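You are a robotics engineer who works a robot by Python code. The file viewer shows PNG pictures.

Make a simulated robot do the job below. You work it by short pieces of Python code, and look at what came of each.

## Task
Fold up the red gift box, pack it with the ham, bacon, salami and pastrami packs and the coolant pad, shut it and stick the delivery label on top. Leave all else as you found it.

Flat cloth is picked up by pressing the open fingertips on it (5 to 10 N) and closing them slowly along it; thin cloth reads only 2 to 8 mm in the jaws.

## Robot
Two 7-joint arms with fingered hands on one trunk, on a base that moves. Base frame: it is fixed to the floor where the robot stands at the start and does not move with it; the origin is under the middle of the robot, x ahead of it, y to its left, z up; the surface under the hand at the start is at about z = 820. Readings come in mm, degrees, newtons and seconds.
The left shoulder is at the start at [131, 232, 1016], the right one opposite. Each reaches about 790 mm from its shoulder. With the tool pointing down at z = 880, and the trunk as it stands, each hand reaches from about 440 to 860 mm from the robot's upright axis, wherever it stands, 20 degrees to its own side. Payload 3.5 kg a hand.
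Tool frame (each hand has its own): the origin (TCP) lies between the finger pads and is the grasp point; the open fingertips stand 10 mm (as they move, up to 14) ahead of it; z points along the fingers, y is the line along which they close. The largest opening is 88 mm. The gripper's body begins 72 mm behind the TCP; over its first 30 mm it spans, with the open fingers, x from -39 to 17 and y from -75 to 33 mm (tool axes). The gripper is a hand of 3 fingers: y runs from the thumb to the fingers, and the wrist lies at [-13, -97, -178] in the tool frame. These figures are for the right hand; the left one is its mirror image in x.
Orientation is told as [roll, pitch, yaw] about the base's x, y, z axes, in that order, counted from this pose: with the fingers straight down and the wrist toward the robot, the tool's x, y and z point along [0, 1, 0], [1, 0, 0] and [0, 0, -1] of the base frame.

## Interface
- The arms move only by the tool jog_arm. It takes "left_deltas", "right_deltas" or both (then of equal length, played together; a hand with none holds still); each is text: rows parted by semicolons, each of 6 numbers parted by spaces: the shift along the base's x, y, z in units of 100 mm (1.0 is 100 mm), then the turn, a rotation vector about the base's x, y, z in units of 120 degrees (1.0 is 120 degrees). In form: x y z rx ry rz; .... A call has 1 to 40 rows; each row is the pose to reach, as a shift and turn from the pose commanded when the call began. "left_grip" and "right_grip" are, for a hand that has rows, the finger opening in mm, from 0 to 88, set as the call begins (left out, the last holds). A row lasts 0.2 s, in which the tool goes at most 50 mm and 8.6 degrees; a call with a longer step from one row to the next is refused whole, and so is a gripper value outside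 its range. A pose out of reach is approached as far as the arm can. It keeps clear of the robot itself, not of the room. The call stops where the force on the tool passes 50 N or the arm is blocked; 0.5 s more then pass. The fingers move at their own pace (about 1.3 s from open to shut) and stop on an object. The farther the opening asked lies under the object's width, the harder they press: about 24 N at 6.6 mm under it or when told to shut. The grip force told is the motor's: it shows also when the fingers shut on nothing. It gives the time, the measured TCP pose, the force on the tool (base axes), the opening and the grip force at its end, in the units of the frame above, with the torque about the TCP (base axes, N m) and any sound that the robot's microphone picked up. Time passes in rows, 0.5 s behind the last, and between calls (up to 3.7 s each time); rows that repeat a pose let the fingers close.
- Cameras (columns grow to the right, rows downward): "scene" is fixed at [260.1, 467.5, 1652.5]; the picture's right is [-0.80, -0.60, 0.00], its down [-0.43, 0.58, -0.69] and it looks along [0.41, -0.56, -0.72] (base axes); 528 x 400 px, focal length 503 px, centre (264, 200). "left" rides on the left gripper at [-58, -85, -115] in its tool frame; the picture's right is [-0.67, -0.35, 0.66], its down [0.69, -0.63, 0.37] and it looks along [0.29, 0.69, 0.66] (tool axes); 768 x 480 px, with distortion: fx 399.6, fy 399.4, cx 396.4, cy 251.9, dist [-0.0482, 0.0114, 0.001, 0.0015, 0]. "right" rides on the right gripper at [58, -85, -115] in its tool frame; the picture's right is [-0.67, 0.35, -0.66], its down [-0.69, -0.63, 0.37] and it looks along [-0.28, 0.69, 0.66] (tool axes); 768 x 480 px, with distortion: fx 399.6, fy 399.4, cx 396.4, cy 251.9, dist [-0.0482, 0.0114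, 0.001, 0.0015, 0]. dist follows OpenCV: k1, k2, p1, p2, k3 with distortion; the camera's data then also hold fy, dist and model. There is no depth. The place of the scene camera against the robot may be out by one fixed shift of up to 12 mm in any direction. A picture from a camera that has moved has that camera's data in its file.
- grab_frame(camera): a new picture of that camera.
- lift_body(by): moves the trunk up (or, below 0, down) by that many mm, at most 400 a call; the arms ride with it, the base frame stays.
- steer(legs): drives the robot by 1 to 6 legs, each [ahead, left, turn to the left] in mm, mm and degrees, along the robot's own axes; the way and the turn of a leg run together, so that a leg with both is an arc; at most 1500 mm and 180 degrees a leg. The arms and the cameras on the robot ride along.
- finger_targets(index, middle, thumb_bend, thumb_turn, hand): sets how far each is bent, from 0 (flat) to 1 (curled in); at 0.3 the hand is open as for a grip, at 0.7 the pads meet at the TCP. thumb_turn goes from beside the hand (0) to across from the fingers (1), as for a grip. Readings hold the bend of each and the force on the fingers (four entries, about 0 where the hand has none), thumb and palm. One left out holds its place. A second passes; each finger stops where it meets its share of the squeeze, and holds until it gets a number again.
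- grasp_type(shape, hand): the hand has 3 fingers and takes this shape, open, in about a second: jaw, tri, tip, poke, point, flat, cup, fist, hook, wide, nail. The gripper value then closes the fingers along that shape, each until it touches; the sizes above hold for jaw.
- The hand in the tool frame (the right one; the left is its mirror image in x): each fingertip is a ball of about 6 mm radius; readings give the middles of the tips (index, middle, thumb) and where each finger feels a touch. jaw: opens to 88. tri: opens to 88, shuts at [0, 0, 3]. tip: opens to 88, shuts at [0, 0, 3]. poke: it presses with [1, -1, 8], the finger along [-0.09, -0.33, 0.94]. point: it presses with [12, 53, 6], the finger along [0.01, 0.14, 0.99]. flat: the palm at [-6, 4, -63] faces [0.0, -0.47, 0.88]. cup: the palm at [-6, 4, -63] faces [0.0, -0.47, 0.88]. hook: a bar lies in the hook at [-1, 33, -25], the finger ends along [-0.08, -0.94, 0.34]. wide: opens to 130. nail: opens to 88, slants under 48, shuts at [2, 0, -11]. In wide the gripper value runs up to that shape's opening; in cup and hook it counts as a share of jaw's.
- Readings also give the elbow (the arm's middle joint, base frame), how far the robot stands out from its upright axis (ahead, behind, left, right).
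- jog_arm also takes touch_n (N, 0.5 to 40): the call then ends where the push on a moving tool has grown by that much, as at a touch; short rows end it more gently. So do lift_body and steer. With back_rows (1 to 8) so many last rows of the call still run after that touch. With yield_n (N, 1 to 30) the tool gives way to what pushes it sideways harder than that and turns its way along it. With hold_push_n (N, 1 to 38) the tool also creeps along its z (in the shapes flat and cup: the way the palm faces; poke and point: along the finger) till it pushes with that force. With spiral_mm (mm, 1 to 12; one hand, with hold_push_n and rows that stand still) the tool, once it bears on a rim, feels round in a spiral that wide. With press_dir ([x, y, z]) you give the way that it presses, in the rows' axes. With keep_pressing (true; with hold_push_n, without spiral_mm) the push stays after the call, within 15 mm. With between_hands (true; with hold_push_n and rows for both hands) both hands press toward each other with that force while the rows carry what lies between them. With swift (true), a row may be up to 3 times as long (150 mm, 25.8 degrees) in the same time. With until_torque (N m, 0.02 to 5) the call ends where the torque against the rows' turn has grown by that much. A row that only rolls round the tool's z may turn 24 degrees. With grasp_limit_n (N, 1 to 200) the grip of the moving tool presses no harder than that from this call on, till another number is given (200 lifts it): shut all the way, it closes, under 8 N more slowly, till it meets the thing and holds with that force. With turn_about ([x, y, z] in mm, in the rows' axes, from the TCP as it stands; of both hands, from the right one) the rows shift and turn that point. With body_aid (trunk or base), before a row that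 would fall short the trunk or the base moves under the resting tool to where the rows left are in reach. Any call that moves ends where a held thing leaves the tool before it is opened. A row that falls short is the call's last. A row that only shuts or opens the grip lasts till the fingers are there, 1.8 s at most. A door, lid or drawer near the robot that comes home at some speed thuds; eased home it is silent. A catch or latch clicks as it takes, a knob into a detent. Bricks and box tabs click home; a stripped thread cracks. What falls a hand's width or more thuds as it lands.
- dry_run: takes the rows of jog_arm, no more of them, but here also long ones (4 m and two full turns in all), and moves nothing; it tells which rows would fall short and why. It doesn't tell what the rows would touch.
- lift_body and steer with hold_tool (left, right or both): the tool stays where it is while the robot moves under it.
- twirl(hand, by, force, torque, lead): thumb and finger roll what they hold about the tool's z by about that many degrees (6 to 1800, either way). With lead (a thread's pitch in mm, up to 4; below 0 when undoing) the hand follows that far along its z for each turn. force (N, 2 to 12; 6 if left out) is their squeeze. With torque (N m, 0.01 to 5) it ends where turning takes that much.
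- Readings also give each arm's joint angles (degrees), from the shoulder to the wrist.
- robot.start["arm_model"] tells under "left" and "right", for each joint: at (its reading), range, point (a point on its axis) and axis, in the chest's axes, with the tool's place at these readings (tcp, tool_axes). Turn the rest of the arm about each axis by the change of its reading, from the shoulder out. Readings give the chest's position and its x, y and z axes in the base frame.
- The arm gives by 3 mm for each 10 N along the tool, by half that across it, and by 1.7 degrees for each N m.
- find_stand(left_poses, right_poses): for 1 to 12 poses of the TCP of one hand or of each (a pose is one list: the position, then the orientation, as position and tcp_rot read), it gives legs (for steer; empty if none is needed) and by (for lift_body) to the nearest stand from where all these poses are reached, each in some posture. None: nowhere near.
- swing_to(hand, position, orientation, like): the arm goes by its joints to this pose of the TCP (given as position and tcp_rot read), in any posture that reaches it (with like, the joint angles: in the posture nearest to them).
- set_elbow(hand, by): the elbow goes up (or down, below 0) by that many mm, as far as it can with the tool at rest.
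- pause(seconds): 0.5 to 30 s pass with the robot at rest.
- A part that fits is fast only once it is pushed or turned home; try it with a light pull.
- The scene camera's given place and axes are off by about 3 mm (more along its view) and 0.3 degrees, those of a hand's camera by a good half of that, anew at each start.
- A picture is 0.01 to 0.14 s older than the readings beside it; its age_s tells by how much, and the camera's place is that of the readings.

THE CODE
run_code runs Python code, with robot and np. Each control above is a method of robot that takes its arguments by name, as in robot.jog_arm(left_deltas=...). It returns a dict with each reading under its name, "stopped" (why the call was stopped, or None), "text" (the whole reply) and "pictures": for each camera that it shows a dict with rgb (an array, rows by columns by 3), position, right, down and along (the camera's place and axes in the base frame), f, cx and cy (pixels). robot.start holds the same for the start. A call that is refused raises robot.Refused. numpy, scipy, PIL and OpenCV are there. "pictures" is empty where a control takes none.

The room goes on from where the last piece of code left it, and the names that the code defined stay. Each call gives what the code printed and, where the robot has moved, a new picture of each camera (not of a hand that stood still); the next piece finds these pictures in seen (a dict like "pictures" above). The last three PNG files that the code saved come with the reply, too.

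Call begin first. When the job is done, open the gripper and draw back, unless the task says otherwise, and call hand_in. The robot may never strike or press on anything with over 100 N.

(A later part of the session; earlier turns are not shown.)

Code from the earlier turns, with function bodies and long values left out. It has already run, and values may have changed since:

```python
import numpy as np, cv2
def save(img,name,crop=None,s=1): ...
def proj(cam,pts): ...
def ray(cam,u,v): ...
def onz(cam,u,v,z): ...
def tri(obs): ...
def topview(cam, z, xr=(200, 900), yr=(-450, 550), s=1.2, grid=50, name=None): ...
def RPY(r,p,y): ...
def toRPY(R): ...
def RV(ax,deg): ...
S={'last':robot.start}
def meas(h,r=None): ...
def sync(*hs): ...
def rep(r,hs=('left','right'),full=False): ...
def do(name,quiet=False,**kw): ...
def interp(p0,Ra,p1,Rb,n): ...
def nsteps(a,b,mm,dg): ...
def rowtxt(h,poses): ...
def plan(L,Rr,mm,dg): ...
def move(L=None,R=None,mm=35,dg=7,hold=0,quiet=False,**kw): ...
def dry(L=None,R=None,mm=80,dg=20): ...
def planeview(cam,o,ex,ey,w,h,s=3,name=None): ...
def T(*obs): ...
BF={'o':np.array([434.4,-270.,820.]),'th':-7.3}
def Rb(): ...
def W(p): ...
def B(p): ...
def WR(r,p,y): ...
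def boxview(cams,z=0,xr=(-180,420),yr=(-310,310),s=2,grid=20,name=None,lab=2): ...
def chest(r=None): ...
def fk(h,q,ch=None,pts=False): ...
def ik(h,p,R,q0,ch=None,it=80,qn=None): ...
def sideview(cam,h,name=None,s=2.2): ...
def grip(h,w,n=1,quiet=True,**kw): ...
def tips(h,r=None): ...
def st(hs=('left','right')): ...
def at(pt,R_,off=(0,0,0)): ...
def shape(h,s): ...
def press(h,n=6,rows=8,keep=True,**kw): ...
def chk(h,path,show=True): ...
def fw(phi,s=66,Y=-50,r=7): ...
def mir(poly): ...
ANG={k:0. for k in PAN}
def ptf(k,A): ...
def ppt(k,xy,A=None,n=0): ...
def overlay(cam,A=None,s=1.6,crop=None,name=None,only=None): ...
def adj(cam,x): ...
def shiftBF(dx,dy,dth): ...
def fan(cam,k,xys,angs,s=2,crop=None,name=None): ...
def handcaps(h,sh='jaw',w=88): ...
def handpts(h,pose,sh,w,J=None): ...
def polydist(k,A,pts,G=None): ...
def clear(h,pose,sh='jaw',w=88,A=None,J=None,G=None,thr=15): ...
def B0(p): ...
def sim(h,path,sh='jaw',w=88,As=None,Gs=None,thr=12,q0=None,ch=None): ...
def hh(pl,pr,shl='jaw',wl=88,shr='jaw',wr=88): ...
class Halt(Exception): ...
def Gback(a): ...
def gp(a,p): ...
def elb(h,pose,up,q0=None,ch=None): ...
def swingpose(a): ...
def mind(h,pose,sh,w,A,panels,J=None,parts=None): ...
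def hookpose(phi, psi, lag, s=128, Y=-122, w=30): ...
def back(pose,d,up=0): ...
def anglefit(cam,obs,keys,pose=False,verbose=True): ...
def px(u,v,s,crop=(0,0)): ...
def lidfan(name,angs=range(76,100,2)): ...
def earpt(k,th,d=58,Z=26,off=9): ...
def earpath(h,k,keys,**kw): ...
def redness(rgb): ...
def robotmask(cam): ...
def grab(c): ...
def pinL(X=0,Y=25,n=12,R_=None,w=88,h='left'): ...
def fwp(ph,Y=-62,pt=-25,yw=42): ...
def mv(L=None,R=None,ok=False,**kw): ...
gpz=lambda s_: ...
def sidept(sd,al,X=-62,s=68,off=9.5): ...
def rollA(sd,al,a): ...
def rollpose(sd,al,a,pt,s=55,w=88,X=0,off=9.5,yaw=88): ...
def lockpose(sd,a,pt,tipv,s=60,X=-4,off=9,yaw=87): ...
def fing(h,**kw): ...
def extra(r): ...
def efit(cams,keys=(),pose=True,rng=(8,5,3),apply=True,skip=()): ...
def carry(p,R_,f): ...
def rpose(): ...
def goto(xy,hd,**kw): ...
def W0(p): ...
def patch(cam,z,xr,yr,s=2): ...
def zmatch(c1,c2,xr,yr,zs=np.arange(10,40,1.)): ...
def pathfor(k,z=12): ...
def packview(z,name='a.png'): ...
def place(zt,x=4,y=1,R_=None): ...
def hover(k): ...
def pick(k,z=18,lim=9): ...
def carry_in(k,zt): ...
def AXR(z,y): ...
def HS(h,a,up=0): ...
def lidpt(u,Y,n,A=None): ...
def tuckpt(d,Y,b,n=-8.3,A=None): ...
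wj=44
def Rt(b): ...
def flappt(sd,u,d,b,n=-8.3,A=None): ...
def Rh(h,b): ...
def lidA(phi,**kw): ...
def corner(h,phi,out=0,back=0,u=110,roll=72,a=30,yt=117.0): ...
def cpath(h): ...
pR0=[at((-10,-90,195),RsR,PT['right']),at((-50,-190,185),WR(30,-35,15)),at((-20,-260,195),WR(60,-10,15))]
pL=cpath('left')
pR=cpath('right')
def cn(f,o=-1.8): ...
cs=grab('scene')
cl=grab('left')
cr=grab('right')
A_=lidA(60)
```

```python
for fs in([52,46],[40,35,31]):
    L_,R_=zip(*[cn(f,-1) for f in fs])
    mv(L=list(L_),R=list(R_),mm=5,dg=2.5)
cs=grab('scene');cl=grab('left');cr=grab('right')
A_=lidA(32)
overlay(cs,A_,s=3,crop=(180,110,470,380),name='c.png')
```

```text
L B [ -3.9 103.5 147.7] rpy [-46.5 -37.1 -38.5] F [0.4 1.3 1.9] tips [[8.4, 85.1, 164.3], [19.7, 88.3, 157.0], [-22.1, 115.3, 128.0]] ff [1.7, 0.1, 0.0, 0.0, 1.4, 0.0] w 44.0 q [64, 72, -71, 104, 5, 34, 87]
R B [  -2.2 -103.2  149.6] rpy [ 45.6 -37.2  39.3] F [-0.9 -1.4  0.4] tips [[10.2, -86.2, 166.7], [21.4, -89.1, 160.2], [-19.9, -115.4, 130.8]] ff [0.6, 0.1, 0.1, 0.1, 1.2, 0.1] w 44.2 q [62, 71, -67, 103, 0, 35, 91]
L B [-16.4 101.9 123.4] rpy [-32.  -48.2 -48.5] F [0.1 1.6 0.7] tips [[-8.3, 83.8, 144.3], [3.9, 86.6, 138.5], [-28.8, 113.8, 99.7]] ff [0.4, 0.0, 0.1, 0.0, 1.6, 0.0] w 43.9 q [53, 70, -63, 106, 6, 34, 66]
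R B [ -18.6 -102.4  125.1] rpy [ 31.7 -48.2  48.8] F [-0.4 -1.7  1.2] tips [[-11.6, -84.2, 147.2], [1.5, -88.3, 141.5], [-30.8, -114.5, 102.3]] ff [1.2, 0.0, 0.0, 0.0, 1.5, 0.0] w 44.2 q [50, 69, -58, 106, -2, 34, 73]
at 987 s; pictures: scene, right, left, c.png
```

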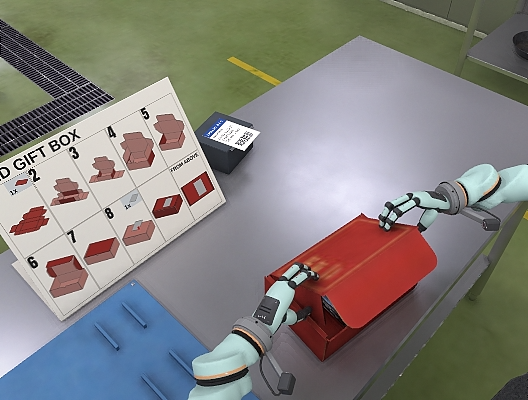

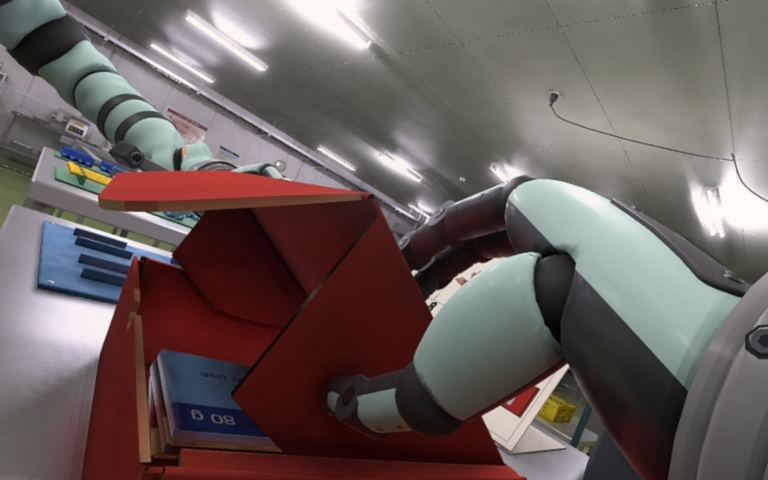

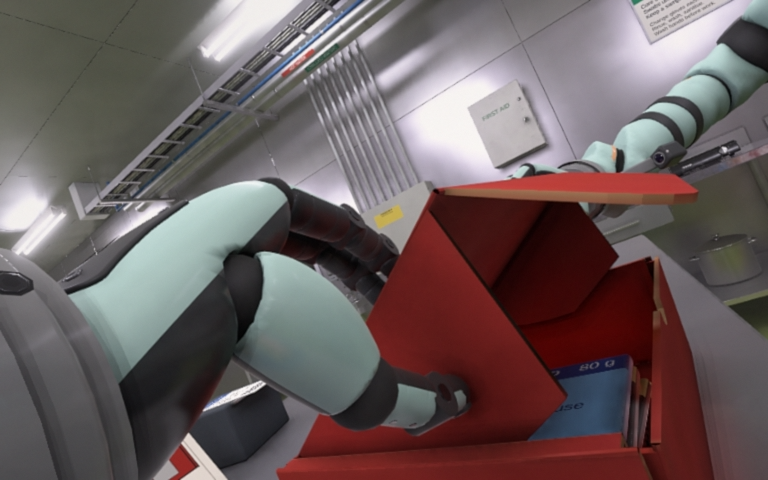

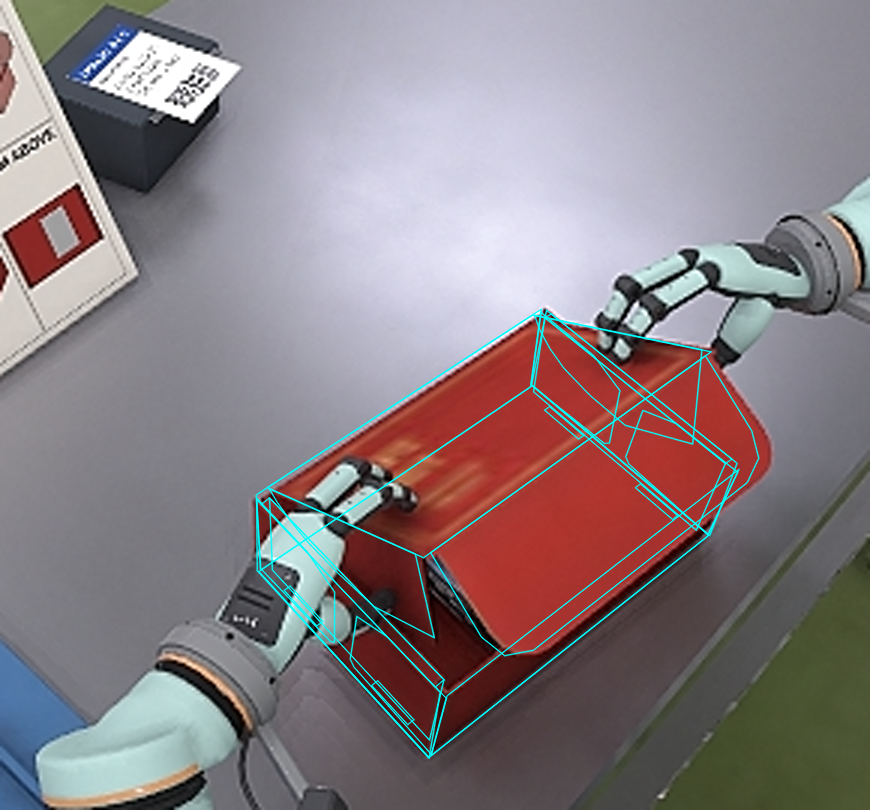

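```python
mv(L=corner('left',31,12),R=corner('right',31,12),mm=4)
mv(L=[corner('left',40,18),corner('left',48,30,4),corner('left',52,90,8)],R=[corner('right',40,18),corner('right',48,30,4),corner('right',52,90,8)],mm=8,dg=3)
cs=grab('scene');cl=grab('left');cr=grab('right')
ANG.update(lidA(38),DL=90,DR=90,tuck=63)
efit([cs,cl,cr],['lid','tuck','K','F'],rng=(25,16,12,8,5,3))
print('phi',180-ANG['K']-ANG['lid'])
overlay(cl,s=1.3,name='a.png');overlay(cr,s=1.3,name='b.png');overlay(cs,s=3,crop=(180,110,470,380),name='c.png')
```

```text
L B [-17.5 116.1 123.9] rpy [-32.1 -48.2 -48.2] F [ 0.2 -0.3  1.2] tips [[-10.0, 97.5, 143.6], [2.8, 100.9, 139.0], [-29.6, 127.1, 100.9]] ff [0.8, 0.0, 0.1, 0.2, 0.0, 0.1] w 43.7 q [52, 71, -63, 105, 5, 37, 66]
R B [ -16.8 -117.1  123.5] rpy [ 31.7 -48.2  48.8] F [0.3 0.7 0.6] tips [[-9.3, -98.9, 144.9], [3.2, -103.0, 139.9], [-29.1, -129.2, 100.7]] ff [0.9, 0.1, 0.1, 0.1, 0.0, 0.0] w 44.0 q [49, 70, -57, 105, -2, 37, 72]
L B [ 12.1 194.2 162.7] rpy [-50.4 -32.7 -36.2] F [-0.5  0.8 -0.3] tips [[25.7, 175.5, 178.2], [36.5, 179.0, 169.7], [-7.3, 205.2, 145.4]] ff [0.0, 0.1, 0.0, 0.0, 0.1, 0.0] w 42.8 q [67, 80, -76, 94, -1, 54, 91]
R B [  11.7 -195.2  163.5] rpy [ 50.1 -32.6  36.7] F [ 0.7  0.1 -0.6] tips [[26.2, -177.0, 180.7], [36.2, -181.1, 171.7], [-7.9, -207.4, 146.6]] ff [0.1, 0.0, 0.0, 0.0, 0.0, 0.0] w 44.0 q [63, 79, -69, 94, -6, 54, 95]
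fit {'lid': 45.3, 'tuck': 60.0, 'K': 91.1, 'F': 87.8} pose [1.7 1.  0.2] rms 0.61 483
phi 43.66944137755169
at 991 s; pictures: scene, right, left, a.png, b.png, c.png
```

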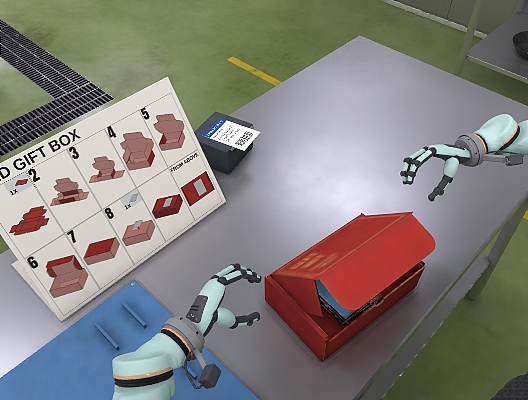

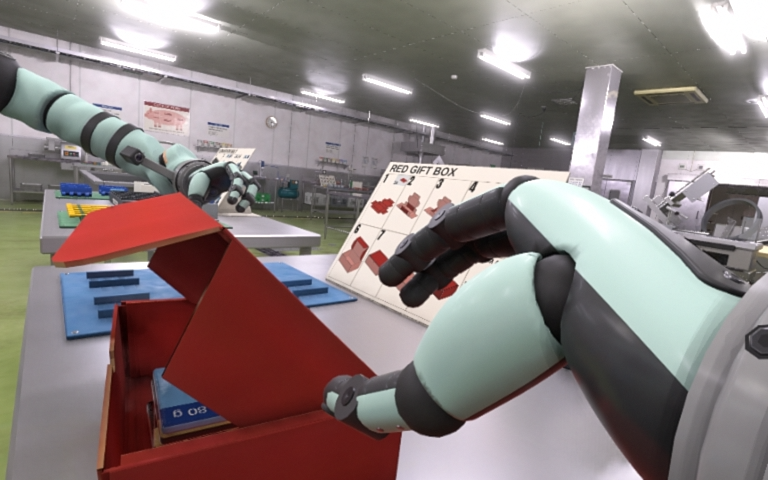

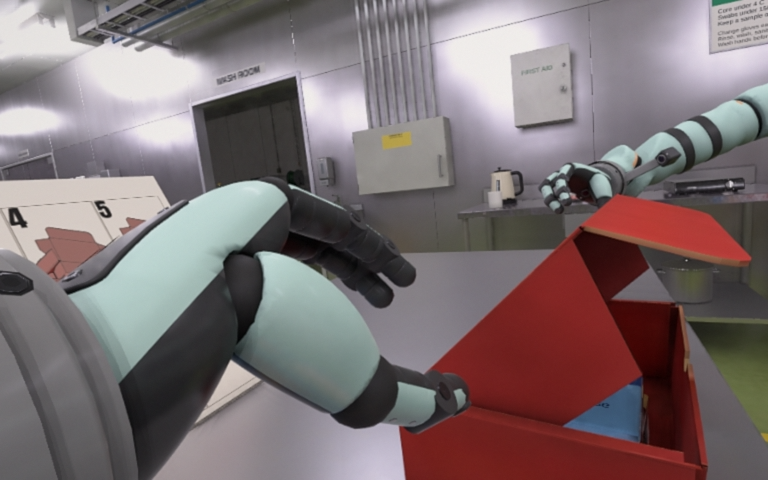

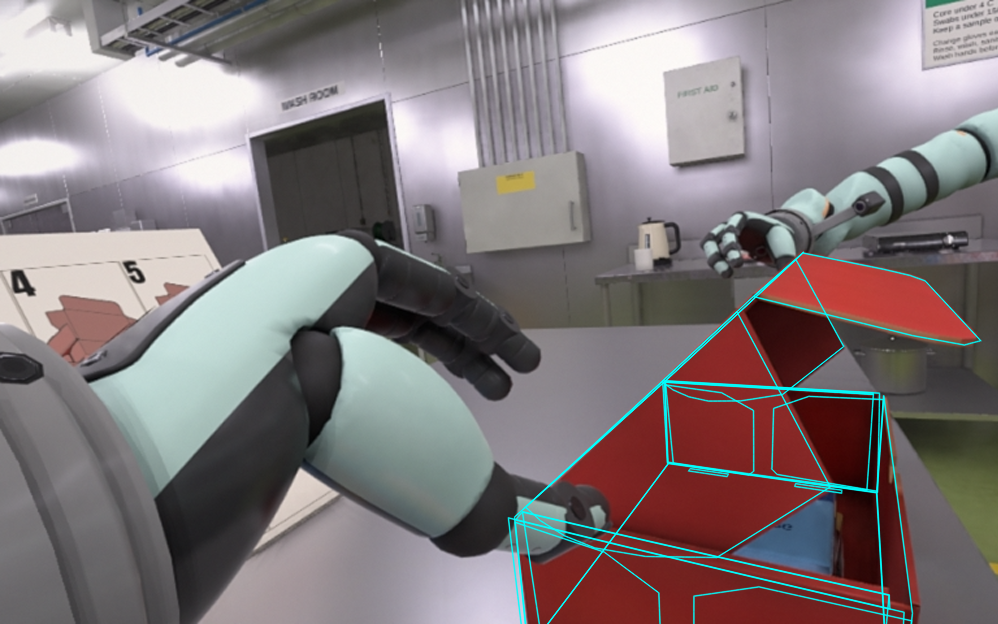

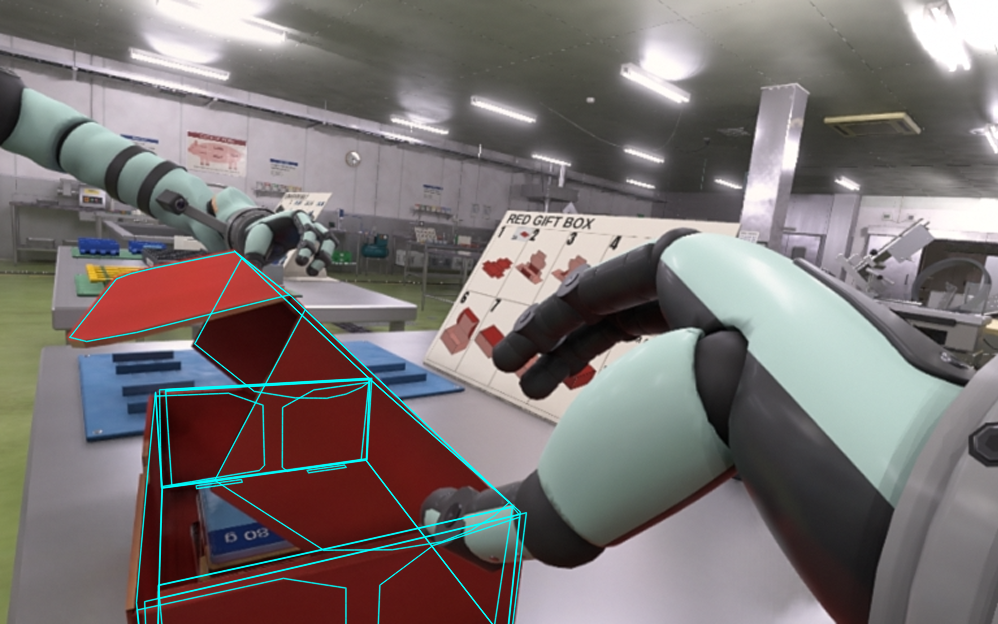

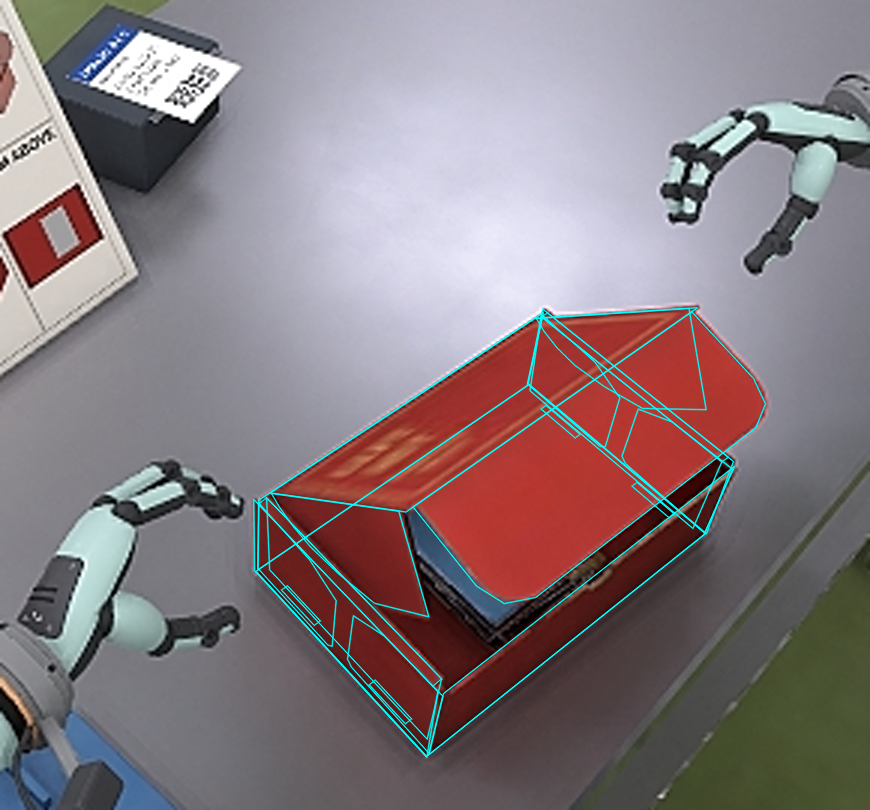

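```python
ANG['K']=90.3;ANG.update(lidA(43.7))
YT=52;dT=45;BT=104
def thpt(phi,b,d=dT): return tuckpt(d,YT,b,A=lidA(phi))
vv=lidpt(128,YT+20,-8.3,lidA(31))-thpt(31,BT);wT=np.linalg.norm(vv)-12;print(vv,wT)
yv=vv/np.linalg.norm(vv);zv=np.array([.67,.3,-.74]);zv-=yv*(zv@yv);RT31=AXR(zv,yv);print(toRPY(Rb().T@RT31))
def tuckpose(phi,b,d=dT):
    return at(thpt(phi,b,d),Rb()@RV([0,1,0],(phi-31)+1e-9)@Rb().T@RT31,(0,-wT/2-6,2))
sq=[(42,35),(42,58),(42,72),(41,85),(40,96),(39,BT),(35,BT),(31,BT),(27,BT),(22,BT)]
pR=[at((-30,-200,215),WR(25,-30,30)),at((-75,-40,240),tuckpose(42,35)[1])]+[tuckpose(*s_) for s_ in sq]
sim('right',pR,w=wT,thr=14,As=[ANG]*3+[lidA(f,tuck=max(b,60)) for f,b in sq[1:]]);dry(R=pR)
for f,b in sq: print(f,b,ppt('tuck',(388,0),lidA(f,tuck=b),n=-1.5).round(1))
RB=WR(-68,0,-30)
def back(dx=0,dy=0,dz=0): return at((81+1.5+6.5+dx,84+dy,64+dz),RB,(-3,50,3))
pL=[at((70,230,120),WR(-66,-5,-30)),back(15,70,10),back(12,0,0),back()]
sim('left',pL,thr=14);dry(L=pL);print([hh(pL[-1],q_,wr=wT) for q_ in pR[-4:]])
```

```text
[48.5 20.  33.8] 50.42546951741522
[  1.2 -32.8  22.4]
[ -30. -200.  215.] [ 77 101 -77 126  -8  10 119]  
[-75. -40. 240.] [ 153   55 -130  144   43  -56  151]  
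[-52.  62. 212.] [ 148   32 -122  127   51  -59  157]  
[-54.  62. 194.] [ 145   31 -122  128   50  -63  160]  thumb-tuck:1 index-lid:12 index-tuck:12 middle-lid:13 middle-tuck:13
[-51.  62. 183.] [ 143   30 -122  127   48  -64  161]  thumb-tuck:0 index-lid:3 index-tuck:4 middle-lid:6 middle-tuck:9
[-48.  62. 171.] [ 141   28 -122  127   47  -67  164]  index-lid:-1 thumb-tuck:0 middle-lid:2 index-tuck:7 middle-tuck:13
[-44.  62. 162.] [ 139   27 -123  126   45  -69  165]  index-lid:-2 thumb-tuck:0 middle-lid:1 index-tuck:14
[-41.  62. 156.] [ 138   27 -123  126   44  -71  166]  index-lid:-2 thumb-tuck:0 middle-lid:1
[-46.  62. 147.] [ 136   24 -124  127   44  -80  171]  index-lid:-2 thumb-tuck:0 middle-lid:1
[-50.  62. 138.] [ 130   23 -122  128   45  -91  172]  index-lid:-2 thumb-tuck:-1 middle-lid:1
[-54.  62. 129.] [ 124   23 -119  128   45 -102  172]  index-lid:-2 thumb-tuck:0 middle-lid:1
[-58.  62. 117.] [ 116   22 -118  127   44 -114  172]  index-lid:-2 thumb-tuck:-1 middle-lid:1 thumb-F:9
every row is in reach
right fingertips at the last pose, as now bent (base frame): [[456.0, 34.0, 953.0], [458.0, 21.0, 954.0], [413.0, 22.0, 917.0]]
42 35 [-106.9    0.   194.6]
42 58 [-105.2    0.   165.5]
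42 72 [-98.6   0.  149. ]
41 85 [-89.9   0.  132.6]
40 96 [-80.2   0.  120.5]
39 104 [-72.1   0.  112.5]
35 104 [-73.9   0.  101.8]
31 104 [-75.1   0.   91. ]
27 104 [-75.4   0.   80.1]
22 104 [-74.8   0.   66.5]
[ 70. 230. 120.] [ 78  64 -91  61 -14  76 118]  
[ 63. 182.  72.] [ 75  58 -93  62 -11  69 122]  
[ 60. 112.  62.] [ 76  54 -92  68  -7  56 126]  thumb-SL:2 thumb-KL:4 index-K:11 thumb-IL:11 middle-K:14
[ 48. 112.  62.] [ 76  56 -92  72  -7  54 126]  index-K:-1 middle-K:2 thumb-SL:2 thumb-KL:5 index-SL:8 index-lid:8 index-DL:10 index-KL:10 thumb-FL:10 middle-SL:11 thumb-IL:11 index-IL:12 index-TL:12 middle-KL:12
every row is in reach
left fingertips at the last pose, as now bent (base frame): [[562.0, 22.0, 884.0], [567.0, 25.0, 871.0], [526.0, 63.0, 880.0]]
[(104, 'thumb', 'index'), (100, 'thumb', 'index'), (95, 'thumb', 'index'), (89, 'thumb', 'index')]
at 991 s; pictures: scene
```

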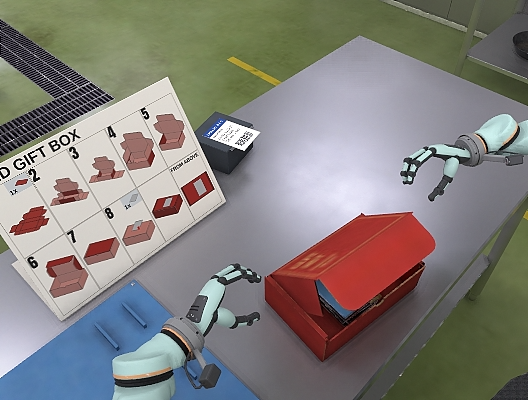

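```python
mv(L=at((40,240,150),WR(-62,-15,-30)),R=at((0,-210,215),WR(25,-30,30)))
goto(W([-527,15,0]),BF['th'])
print(S['last']['right_elbow'])
r=do('set_elbow',quiet=True,hand='right',by=-150);st(['right']);print(r['right_elbow'],extra(r))
wT=53
pR=[at((-60,-60,245),tuckpose(42,35)[1])]+[tuckpose(*s_) for s_ in sq]
sim('right',pR,w=wT,thr=14,As=[ANG]*2+[lidA(f,tuck=max(b,60)) for f,b in sq[1:]]);dry(R=pR)
pL=[at((70,230,120),WR(-66,-5,-30)),back(15,70,10),back(12,6,0),back(0,6,0)]
sim('left',pL,thr=8);dry(L=pL)
```

```text
L B [ 41.7 238.8 148.3] rpy [-62.3 -15.1 -29.5] F [-0.6  0.3  0.8] tips [[60.4, 220.6, 157.8], [67.4, 224.4, 146.0], [17.1, 249.3, 139.1]] ff [0.0, 0.0, 0.1, 0.1, 0.0, 0.0] w 42.8 q [74, 76, -85, 78, -9, 67, 110]
R B [   0.7 -207.5  215.5] rpy [ 24.9 -30.1  30.3] F [ 0.7 -0.6  0.7] tips [[18.8, -189.6, 229.4], [27.6, -199.4, 224.4], [-20.0, -218.5, 199.0]] ff [0.0, 0.1, 0.1, 0.0, 0.1, 0.0] w 44.0 q [79, 98, -78, 120, -12, 14, 120]
leg [-30.8  11.3   0.2]
None [-33.  103.2 -15.3]
L B [ 10.1 253.2 148.3] rpy [-62.  -15.2 -29.3] F [-0.2  0.4  0. ] tips [[28.9, 235.0, 157.8], [35.9, 238.9, 146.1], [-14.5, 263.5, 139.1]] ff [0.0, 0.1, 0.0, 0.0, 0.1, 0.0] w 42.8 q [74, 76, -85, 78, -9, 67, 110]
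R B [ -31.1 -195.5  215. ] rpy [ 24.3 -30.3  30.7] F [-0.1  0.8 -0.2] tips [[-13.1, -177.5, 228.9], [-4.2, -187.3, 224.0], [-51.6, -206.6, 198.4]] ff [0.0, 0.0, 0.1, 0.0, 0.0, 0.1] w 44.0 q [79, 98, -78, 120, -12, 14, 120]
[-6.5, -438.4, 1199.5]
R B [ -29.  -195.1  214.5] rpy [ 24.5 -30.2  30.7] F [-0.1 -0.1  0. ] tips [[-11.0, -177.1, 228.4], [-2.1, -186.9, 223.5], [-49.6, -206.2, 198.0]] ff [0.0, 0.1, 0.0, 0.0, 0.0, 0.1] w 44.0 q [29, 73, -8, 118, -91, 43, 171]
[-5.2, -436.4, 1048.6] []
[-60. -60. 245.] [  56   37  -18  137 -164  117  172] ERR 59 25 
[-51.  62. 212.] [  62   24  -36  129 -164  110  172] ERR 102 41 
[-53.  62. 194.] [  58   24  -36  130 -164  108  172] ERR 108 42 thumb-tuck:1 index-lid:13 index-tuck:13
[-50.  62. 183.] [  56   23  -36  130 -164  106  172] ERR 111 42 thumb-tuck:0 index-lid:6 index-tuck:7 middle-lid:8 middle-tuck:11
[-47.  62. 172.] [  53   22  -37  130 -164  103  172] ERR 117 42 thumb-tuck:0 index-lid:2 middle-lid:5 index-tuck:9
[-43.  62. 163.] [  51   22  -37  130 -164  101  172] ERR 121 42 index-lid:0 thumb-tuck:0 middle-lid:3
[-40.  62. 156.] [  49   21  -37  130 -164   98  172] ERR 125 42 index-lid:0 thumb-tuck:0 middle-lid:3
[-45.  62. 148.] [  44   21  -37  133 -164   95  172] ERR 140 44 index-lid:0 thumb-tuck:0 middle-lid:3
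[-49.  62. 139.] [  39   19  -37  136 -164   91  172] ERR 155 47 thumb-tuck:-1 index-lid:0 middle-lid:3
[-53.  62. 130.] [  33   17  -37  138 -164   86  172] ERR 168 48 index-lid:0 thumb-tuck:0 middle-lid:3
[-57.  62. 118.] [  26   13  -37  139 -164   80  172] ERR 178 51 thumb-tuck:-1 index-lid:0 middle-lid:3 thumb-F:9
every row is in reach
right fingertips at the last pose, as now bent (base frame): [[458.0, 33.0, 954.0], [460.0, 20.0, 954.0], [416.0, 21.0, 917.0]]
[ 70. 230. 120.] [ 79  56 -92  48 -16  82 118]  
[ 63. 182.  72.] [ 77  50 -93  49 -14  75 122]  
[ 60. 118.  62.] [ 77  47 -92  55 -11  63 127]  
[ 48. 118.  62.] [ 77  49 -91  60 -10  60 127]  index-K:-1 middle-K:2 index-SL:8 index-lid:8
every row is in reach
left fingertips at the last pose, as now bent (base frame): [[564.0, 29.0, 886.0], [568.0, 32.0, 873.0], [527.0, 70.0, 881.0]]
at 996 s; pictures: scene, right, left
```

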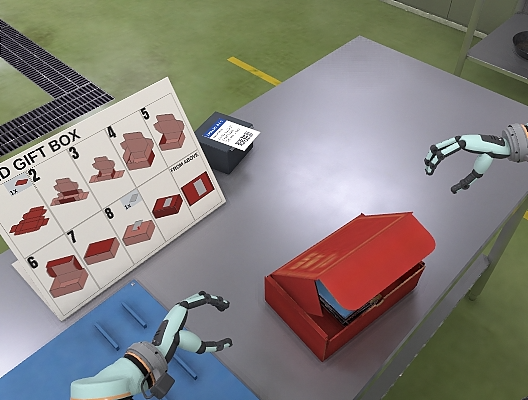

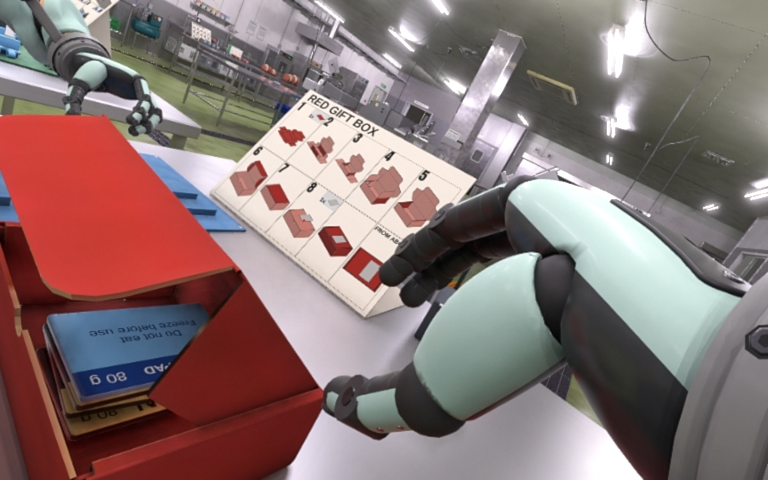

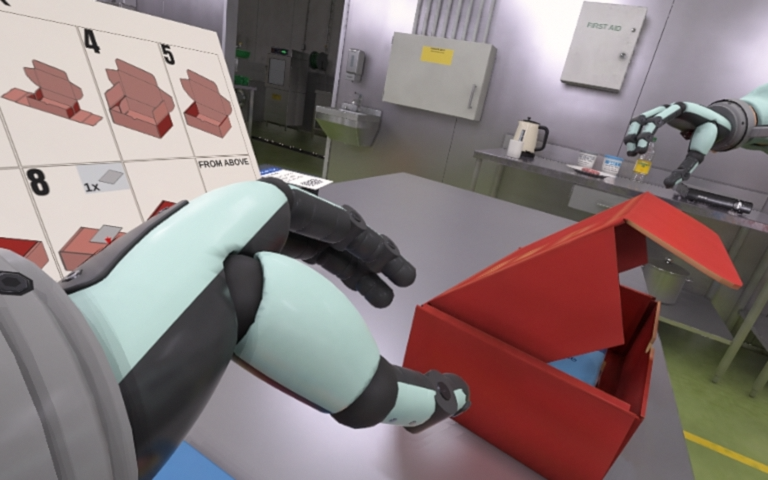

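```python
r=do('set_elbow',quiet=True,hand='right',by=100);sync('right');st(['right'])
mv(R=at((-20,-300,300),WR(25,-25,30)))
tp=at((-20,-290,300),WR(0,-20,40))
r=do('swing_to',quiet=True,hand='right',position=[float(v) for v in tp[0]],orientation=[float(v) for v in toRPY(tp[1])],like=[60,75,-40,110,100,-50,20]);sync('right');st(['right']);print(r['stopped'],r['right_elbow'],extra(r))
sim('right',pR,w=wT,thr=14,As=[ANG]*2+[lidA(f,tuck=max(b,60)) for f,b in sq[1:]]);dry(R=pR)
```

```text
R B [ -29.2 -195.3  214.8] rpy [ 24.4 -30.2  30.8] F [-0.8  1.1  0.4] tips [[-11.3, -177.3, 228.7], [-2.4, -187.1, 223.8], [-49.8, -206.5, 198.3]] ff [0.0, 0.0, 0.1, 0.0, 0.0, 0.0] w 44.0 q [44, 92, -34, 119, -58, 21, 160]
R B [ -20.8 -299.8  298.9] rpy [ 24.7 -25.1  30.1] F [-0.6  0.3 -0.2] tips [[-1.7, -281.4, 310.6], [6.7, -291.5, 305.4], [-42.7, -311.4, 284.5]] ff [0.1, 0.0, 0.0, 0.0, 0.0, 0.1] w 44.0 q [40, 101, -20, 101, -44, 51, 139]
R B [ -19.2 -288.5  299.8] rpy [  0.1 -19.8  39.9] F [1.1 0.3 0. ] tips [[-1.6, -266.5, 306.6], [7.2, -277.5, 306.8], [-39.0, -305.3, 287.6]] ff [0.1, 0.1, 0.0, 0.0, 0.0, 0.1] w 44.0 q [42, 94, -11, 109, 128, -59, 5]
None [-24.2, -446.4, 1170.6] []
[-60. -60. 245.] [ 76  62 -46 137  72 -91  99]  
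[-51.  62. 212.] [  84   37  -59  124   62 -102  110]  
[-53.  62. 194.] [  81   36  -60  124   59 -102  110]  thumb-tuck:1 index-lid:13 index-tuck:13
[-50.  62. 183.] [  80   36  -61  124   57 -100  110]  thumb-tuck:0 index-lid:6 index-tuck:7 middle-lid:8 middle-tuck:11
[-47.  62. 172.] [ 79  36 -63 123  53 -99 109]  thumb-tuck:0 index-lid:2 middle-lid:5 index-tuck:9
[-43.  62. 163.] [ 78  36 -64 123  50 -97 108]  index-lid:0 thumb-tuck:0 middle-lid:3
[-40.  62. 156.] [ 77  36 -65 122  47 -96 108]  index-lid:0 thumb-tuck:0 middle-lid:3
[-45.  62. 148.] [ 75  35 -67 124  40 -97 109]  index-lid:0 thumb-tuck:0 middle-lid:3
[-49.  62. 139.] [ 73  34 -70 125  33 -98 110]  thumb-tuck:-1 index-lid:0 middle-lid:3
[-53.  62. 130.] [ 71  34 -73 125  25 -98 111]  index-lid:0 thumb-tuck:0 middle-lid:3
[-57.  62. 118.] [ 69  33 -77 125  16 -98 113]  thumb-tuck:-1 index-lid:0 middle-lid:3 thumb-F:9
every row is in reach
right fingertips at the last pose, as now bent (base frame): [[455.0, 33.0, 954.0], [457.0, 19.0, 955.0], [413.0, 20.0, 918.0]]
at 1002 s; pictures: scene, right
```

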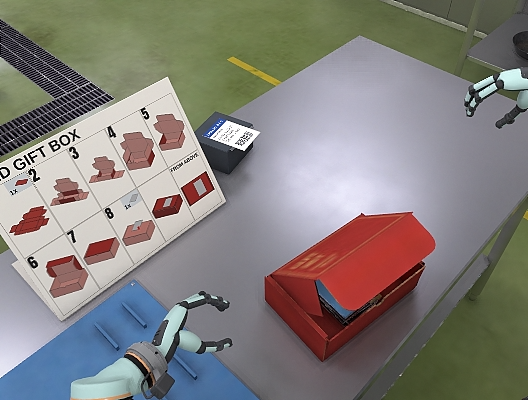

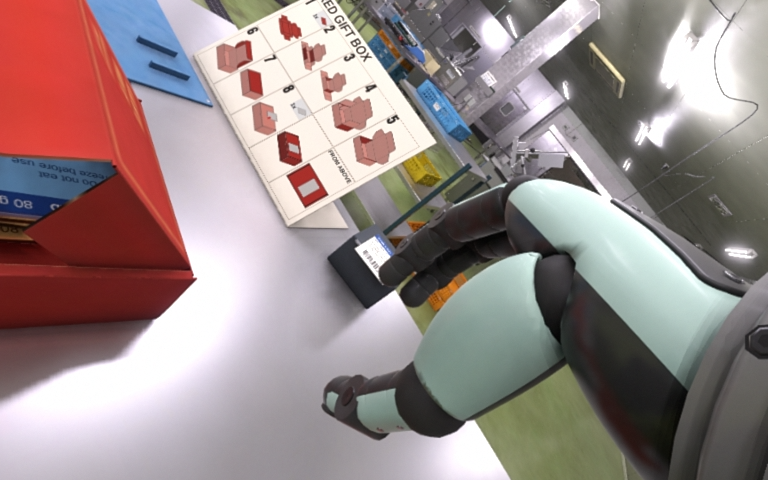

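```python
mv(L=pL[:3],left_grip=88,mm=20)
mv(R=[at((-30,-100,255),tuckpose(42,35)[1]),at((-45,50,240),tuckpose(42,35)[1]),tuckpose(42,35)],right_grip=wT,mm=25)
cs=grab('scene');cl=grab('left');cr=grab('right')
for c_ in([cl],[cr],[cs]): efit(c_,['lid','tuck'],rng=(16,12,8,5,3),apply=False)
overlay(cl,s=1.3,name='a.png');overlay(cr,s=1.3,name='b.png')
```

```text
L B [ 58.4 118.9  63.7] rpy [-67.8  -0.1 -30.1] F [-0.   0.1  0. ] tips [[99.7, 89.7, 69.4], [102.1, 93.8, 53.9], [13.9, 144.1, 63.6]] ff [0.1, 0.0, 0.1, 0.0, 0.0, 0.1] w 79.7 q [77, 48, -90, 58, -12, 62, 128]
R B [-50.7  60.5 211.2] rpy [  5.6 -22.9  20.3] F [0.4 0.  1.2] tips [[-24.5, 76.2, 221.3], [-18.6, 63.0, 219.3], [-78.4, 50.3, 196.3]] ff [0.0, 0.0, 0.0, 0.0, 0.0, 0.1] w 50.4 q [83, 37, -58, 125, 62, -104, 111]
fit {'lid': 45.5, 'tuck': 60.0} pose [-7.3 -0.   0.2] rms 0.34 72
fit {'lid': 46.1, 'tuck': 64.3} pose [-2.5 -4.1  0.4] rms 0.27 17
fit {'lid': 45.7, 'tuck': 60.0} pose [-0.   1.   0.1] rms 0.63 184
at 1010 s; pictures: scene, right, left, a.png, b.png
```

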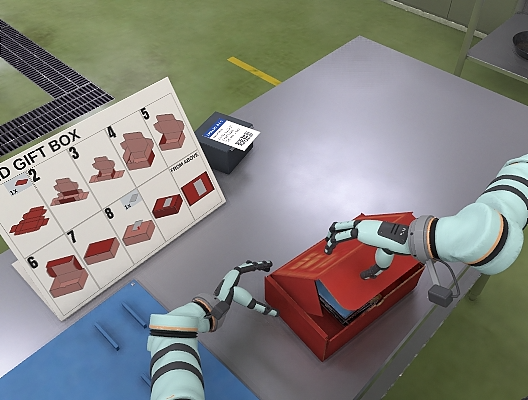

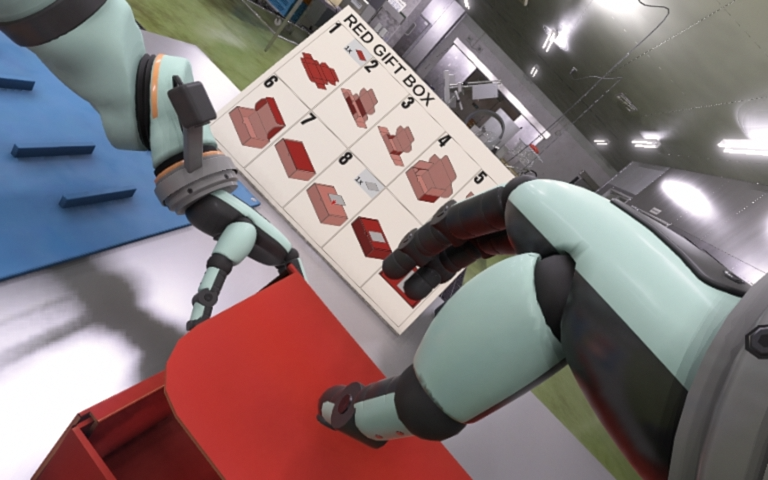

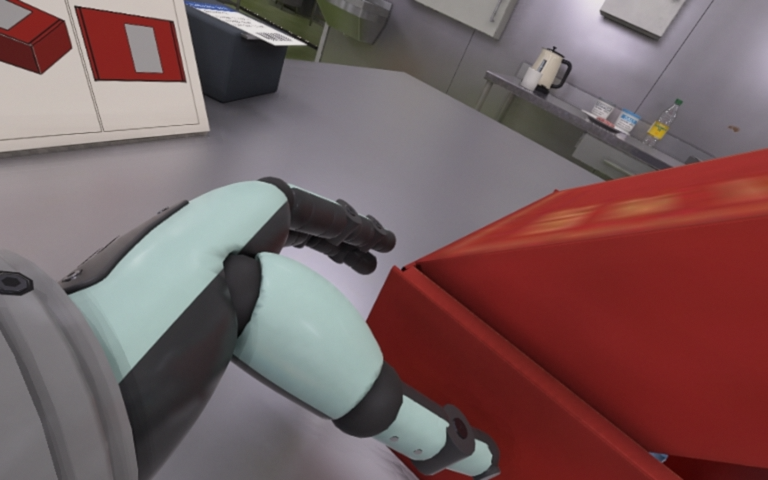

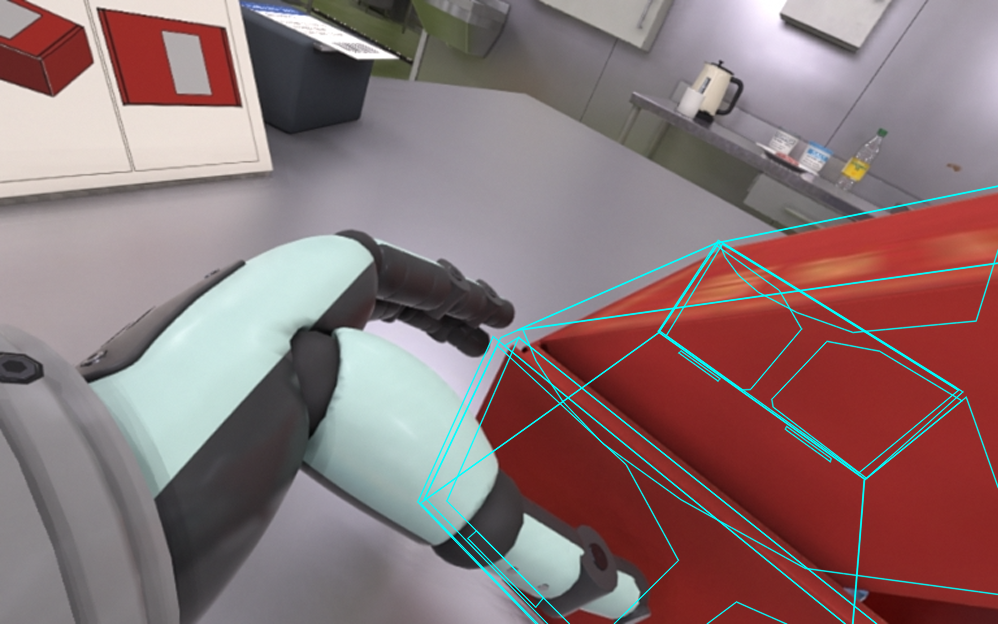

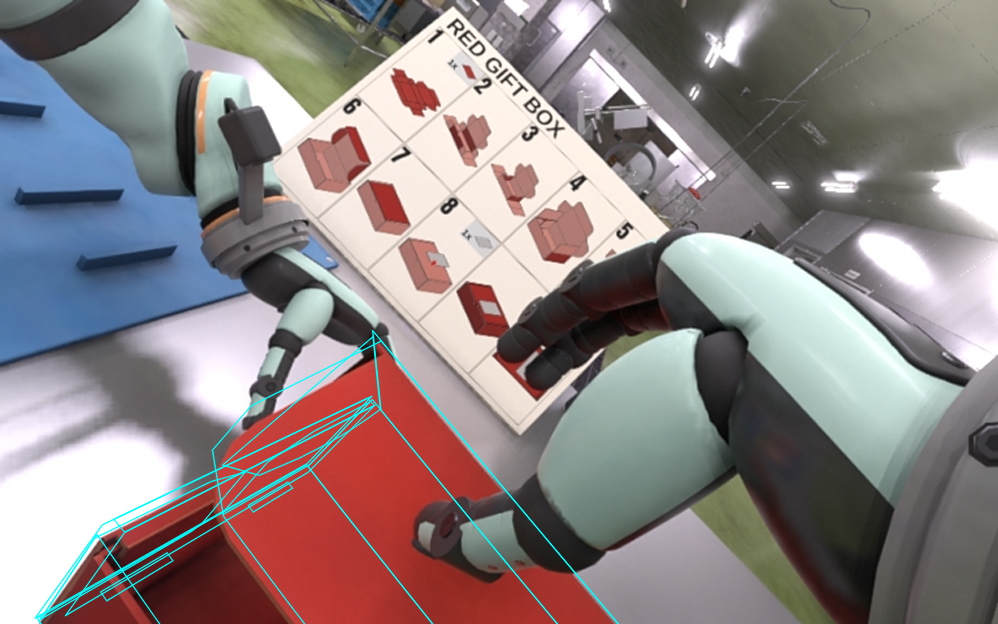

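```python
shiftBF(-3.5,-2,0);ANG.update(lidA(44))
sync('left')
r=mv(L=back(-8,6,0),mm=1.5,touch_n=1.0)
print(r.get('left_touch'))
cs=grab('scene');cl=grab('left')
efit([cs],['lid'],rng=(8,5,3),apply=False);efit([cl],['lid'],rng=(16,12,8,5,3),apply=False)
```

```text
["stopped in row 16 (left hand): the force on the tool changed by as much as was asked; the commanded pose now lies on the row's line, as far along as the tool got"]
L B [ 42.5 116.7  61.3] rpy [-68.    0.2 -29.6] F [-0.  -0.2 -0.6] tips [[84.7, 88.5, 64.4], [86.4, 91.9, 51.2], [-2.2, 141.5, 61.4]] ff [0.8, 0.0, 0.1, 0.1, 0.0, 0.1] w 81.5 q [76, 52, -89, 67, -11, 55, 129]
[[-4.8, 46.5, 4.9], None, None]
fit {'lid': 45.2} pose [2.8 2.9 0.3] rms 0.62 163
fit {'lid': 44.8} pose [-5.1 -7.7  0.5] rms 0.33 72
at 1016 s; pictures: scene, left
```

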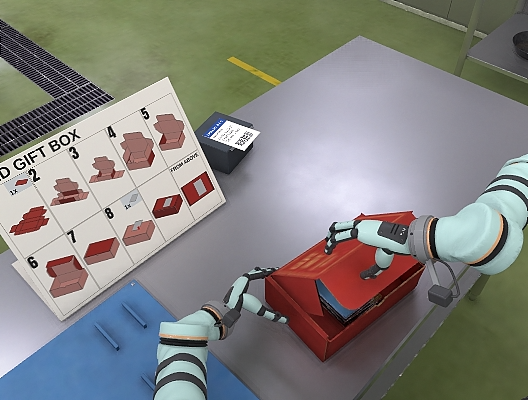

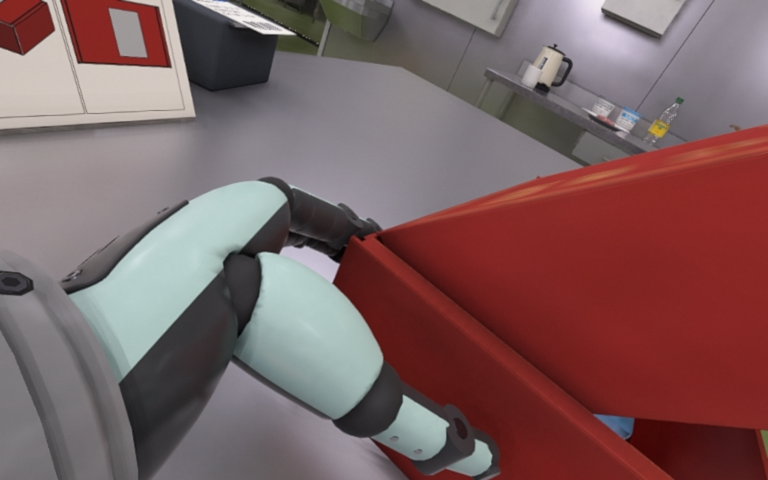

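```python
sync('right')
mv(R=[tuckpose(*s_) for s_ in[(43,45),(43,58),(42,72),(41,85)]],mm=5,dg=2);st(['left'])
mv(R=[tuckpose(*s_) for s_ in[(40,96),(39,102),(35,102),(32,102)]],mm=4,dg=2);st(['left'])
cs=grab('scene');cl=grab('left');cr=grab('right')
ANG.update(lidA(32),tuck=102)
for c_ in([cs],[cs,cr]): efit(c_,['lid','tuck','F'],rng=(12,8,5,3),apply=False)
overlay(cr,s=1.3,name='b.png');overlay(cs,s=4,crop=(240,200,450,380),name='c.png');save(cs['rgb'],'a.png',crop=(240,200,450,380),s=4)
```

```text
R B [-49.6  63.1 173.6] rpy [  5.5 -23.2  20.3] F [-2.6  0.   3.3] tips [[-23.5, 78.7, 183.9], [-17.6, 65.6, 181.9], [-79.0, 52.8, 157.3]] ff [0.0, 0.0, 0.1, 0.0, 4.0, 0.0] w 54.0 q [78, 36, -62, 125, 55, -102, 110]
L B [ 40.8 117.3  62.4] rpy [-68.    0.2 -29.8] F [-0.5  0.2  0.1] tips [[81.1, 89.6, 66.0], [84.6, 92.3, 52.3], [-3.8, 142.2, 62.5]] ff [0.0, 0.1, 0.1, 0.1, 0.0, 0.0] w 81.4 q [76, 52, -89, 66, -11, 55, 129]
R B [-52.   62.6 144.1] rpy [  1.9 -31.8  22.1] F [-3.   0.5  2.6] tips [[-27.8, 78.3, 158.4], [-21.7, 65.2, 157.4], [-76.3, 51.2, 124.0]] ff [0.0, 0.0, 0.0, 0.0, 4.2, 0.0] w 53.0 q [72, 34, -68, 127, 36, -101, 110]
L B [ 41.5 118.1  61.4] rpy [-68.    0.1 -29.6] F [ 2.   0.5 -0.3] tips [[81.9, 90.6, 65.1], [85.4, 93.3, 51.4], [-3.2, 142.8, 61.4]] ff [1.7, 0.1, 0.0, 0.0, 0.1, 0.0] w 78.4 q [76, 52, -89, 66, -11, 55, 129]
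fit {'lid': 60.7, 'tuck': 94.8, 'F': 96.0} pose [5.1 1.9 1.5] rms 0.69 212
fit {'lid': 60.7, 'tuck': 94.6, 'F': 95.9} pose [5.1 2.  1.6] rms 0.68 211
at 1024 s; pictures: scene, right, b.png, c.png, a.png
```

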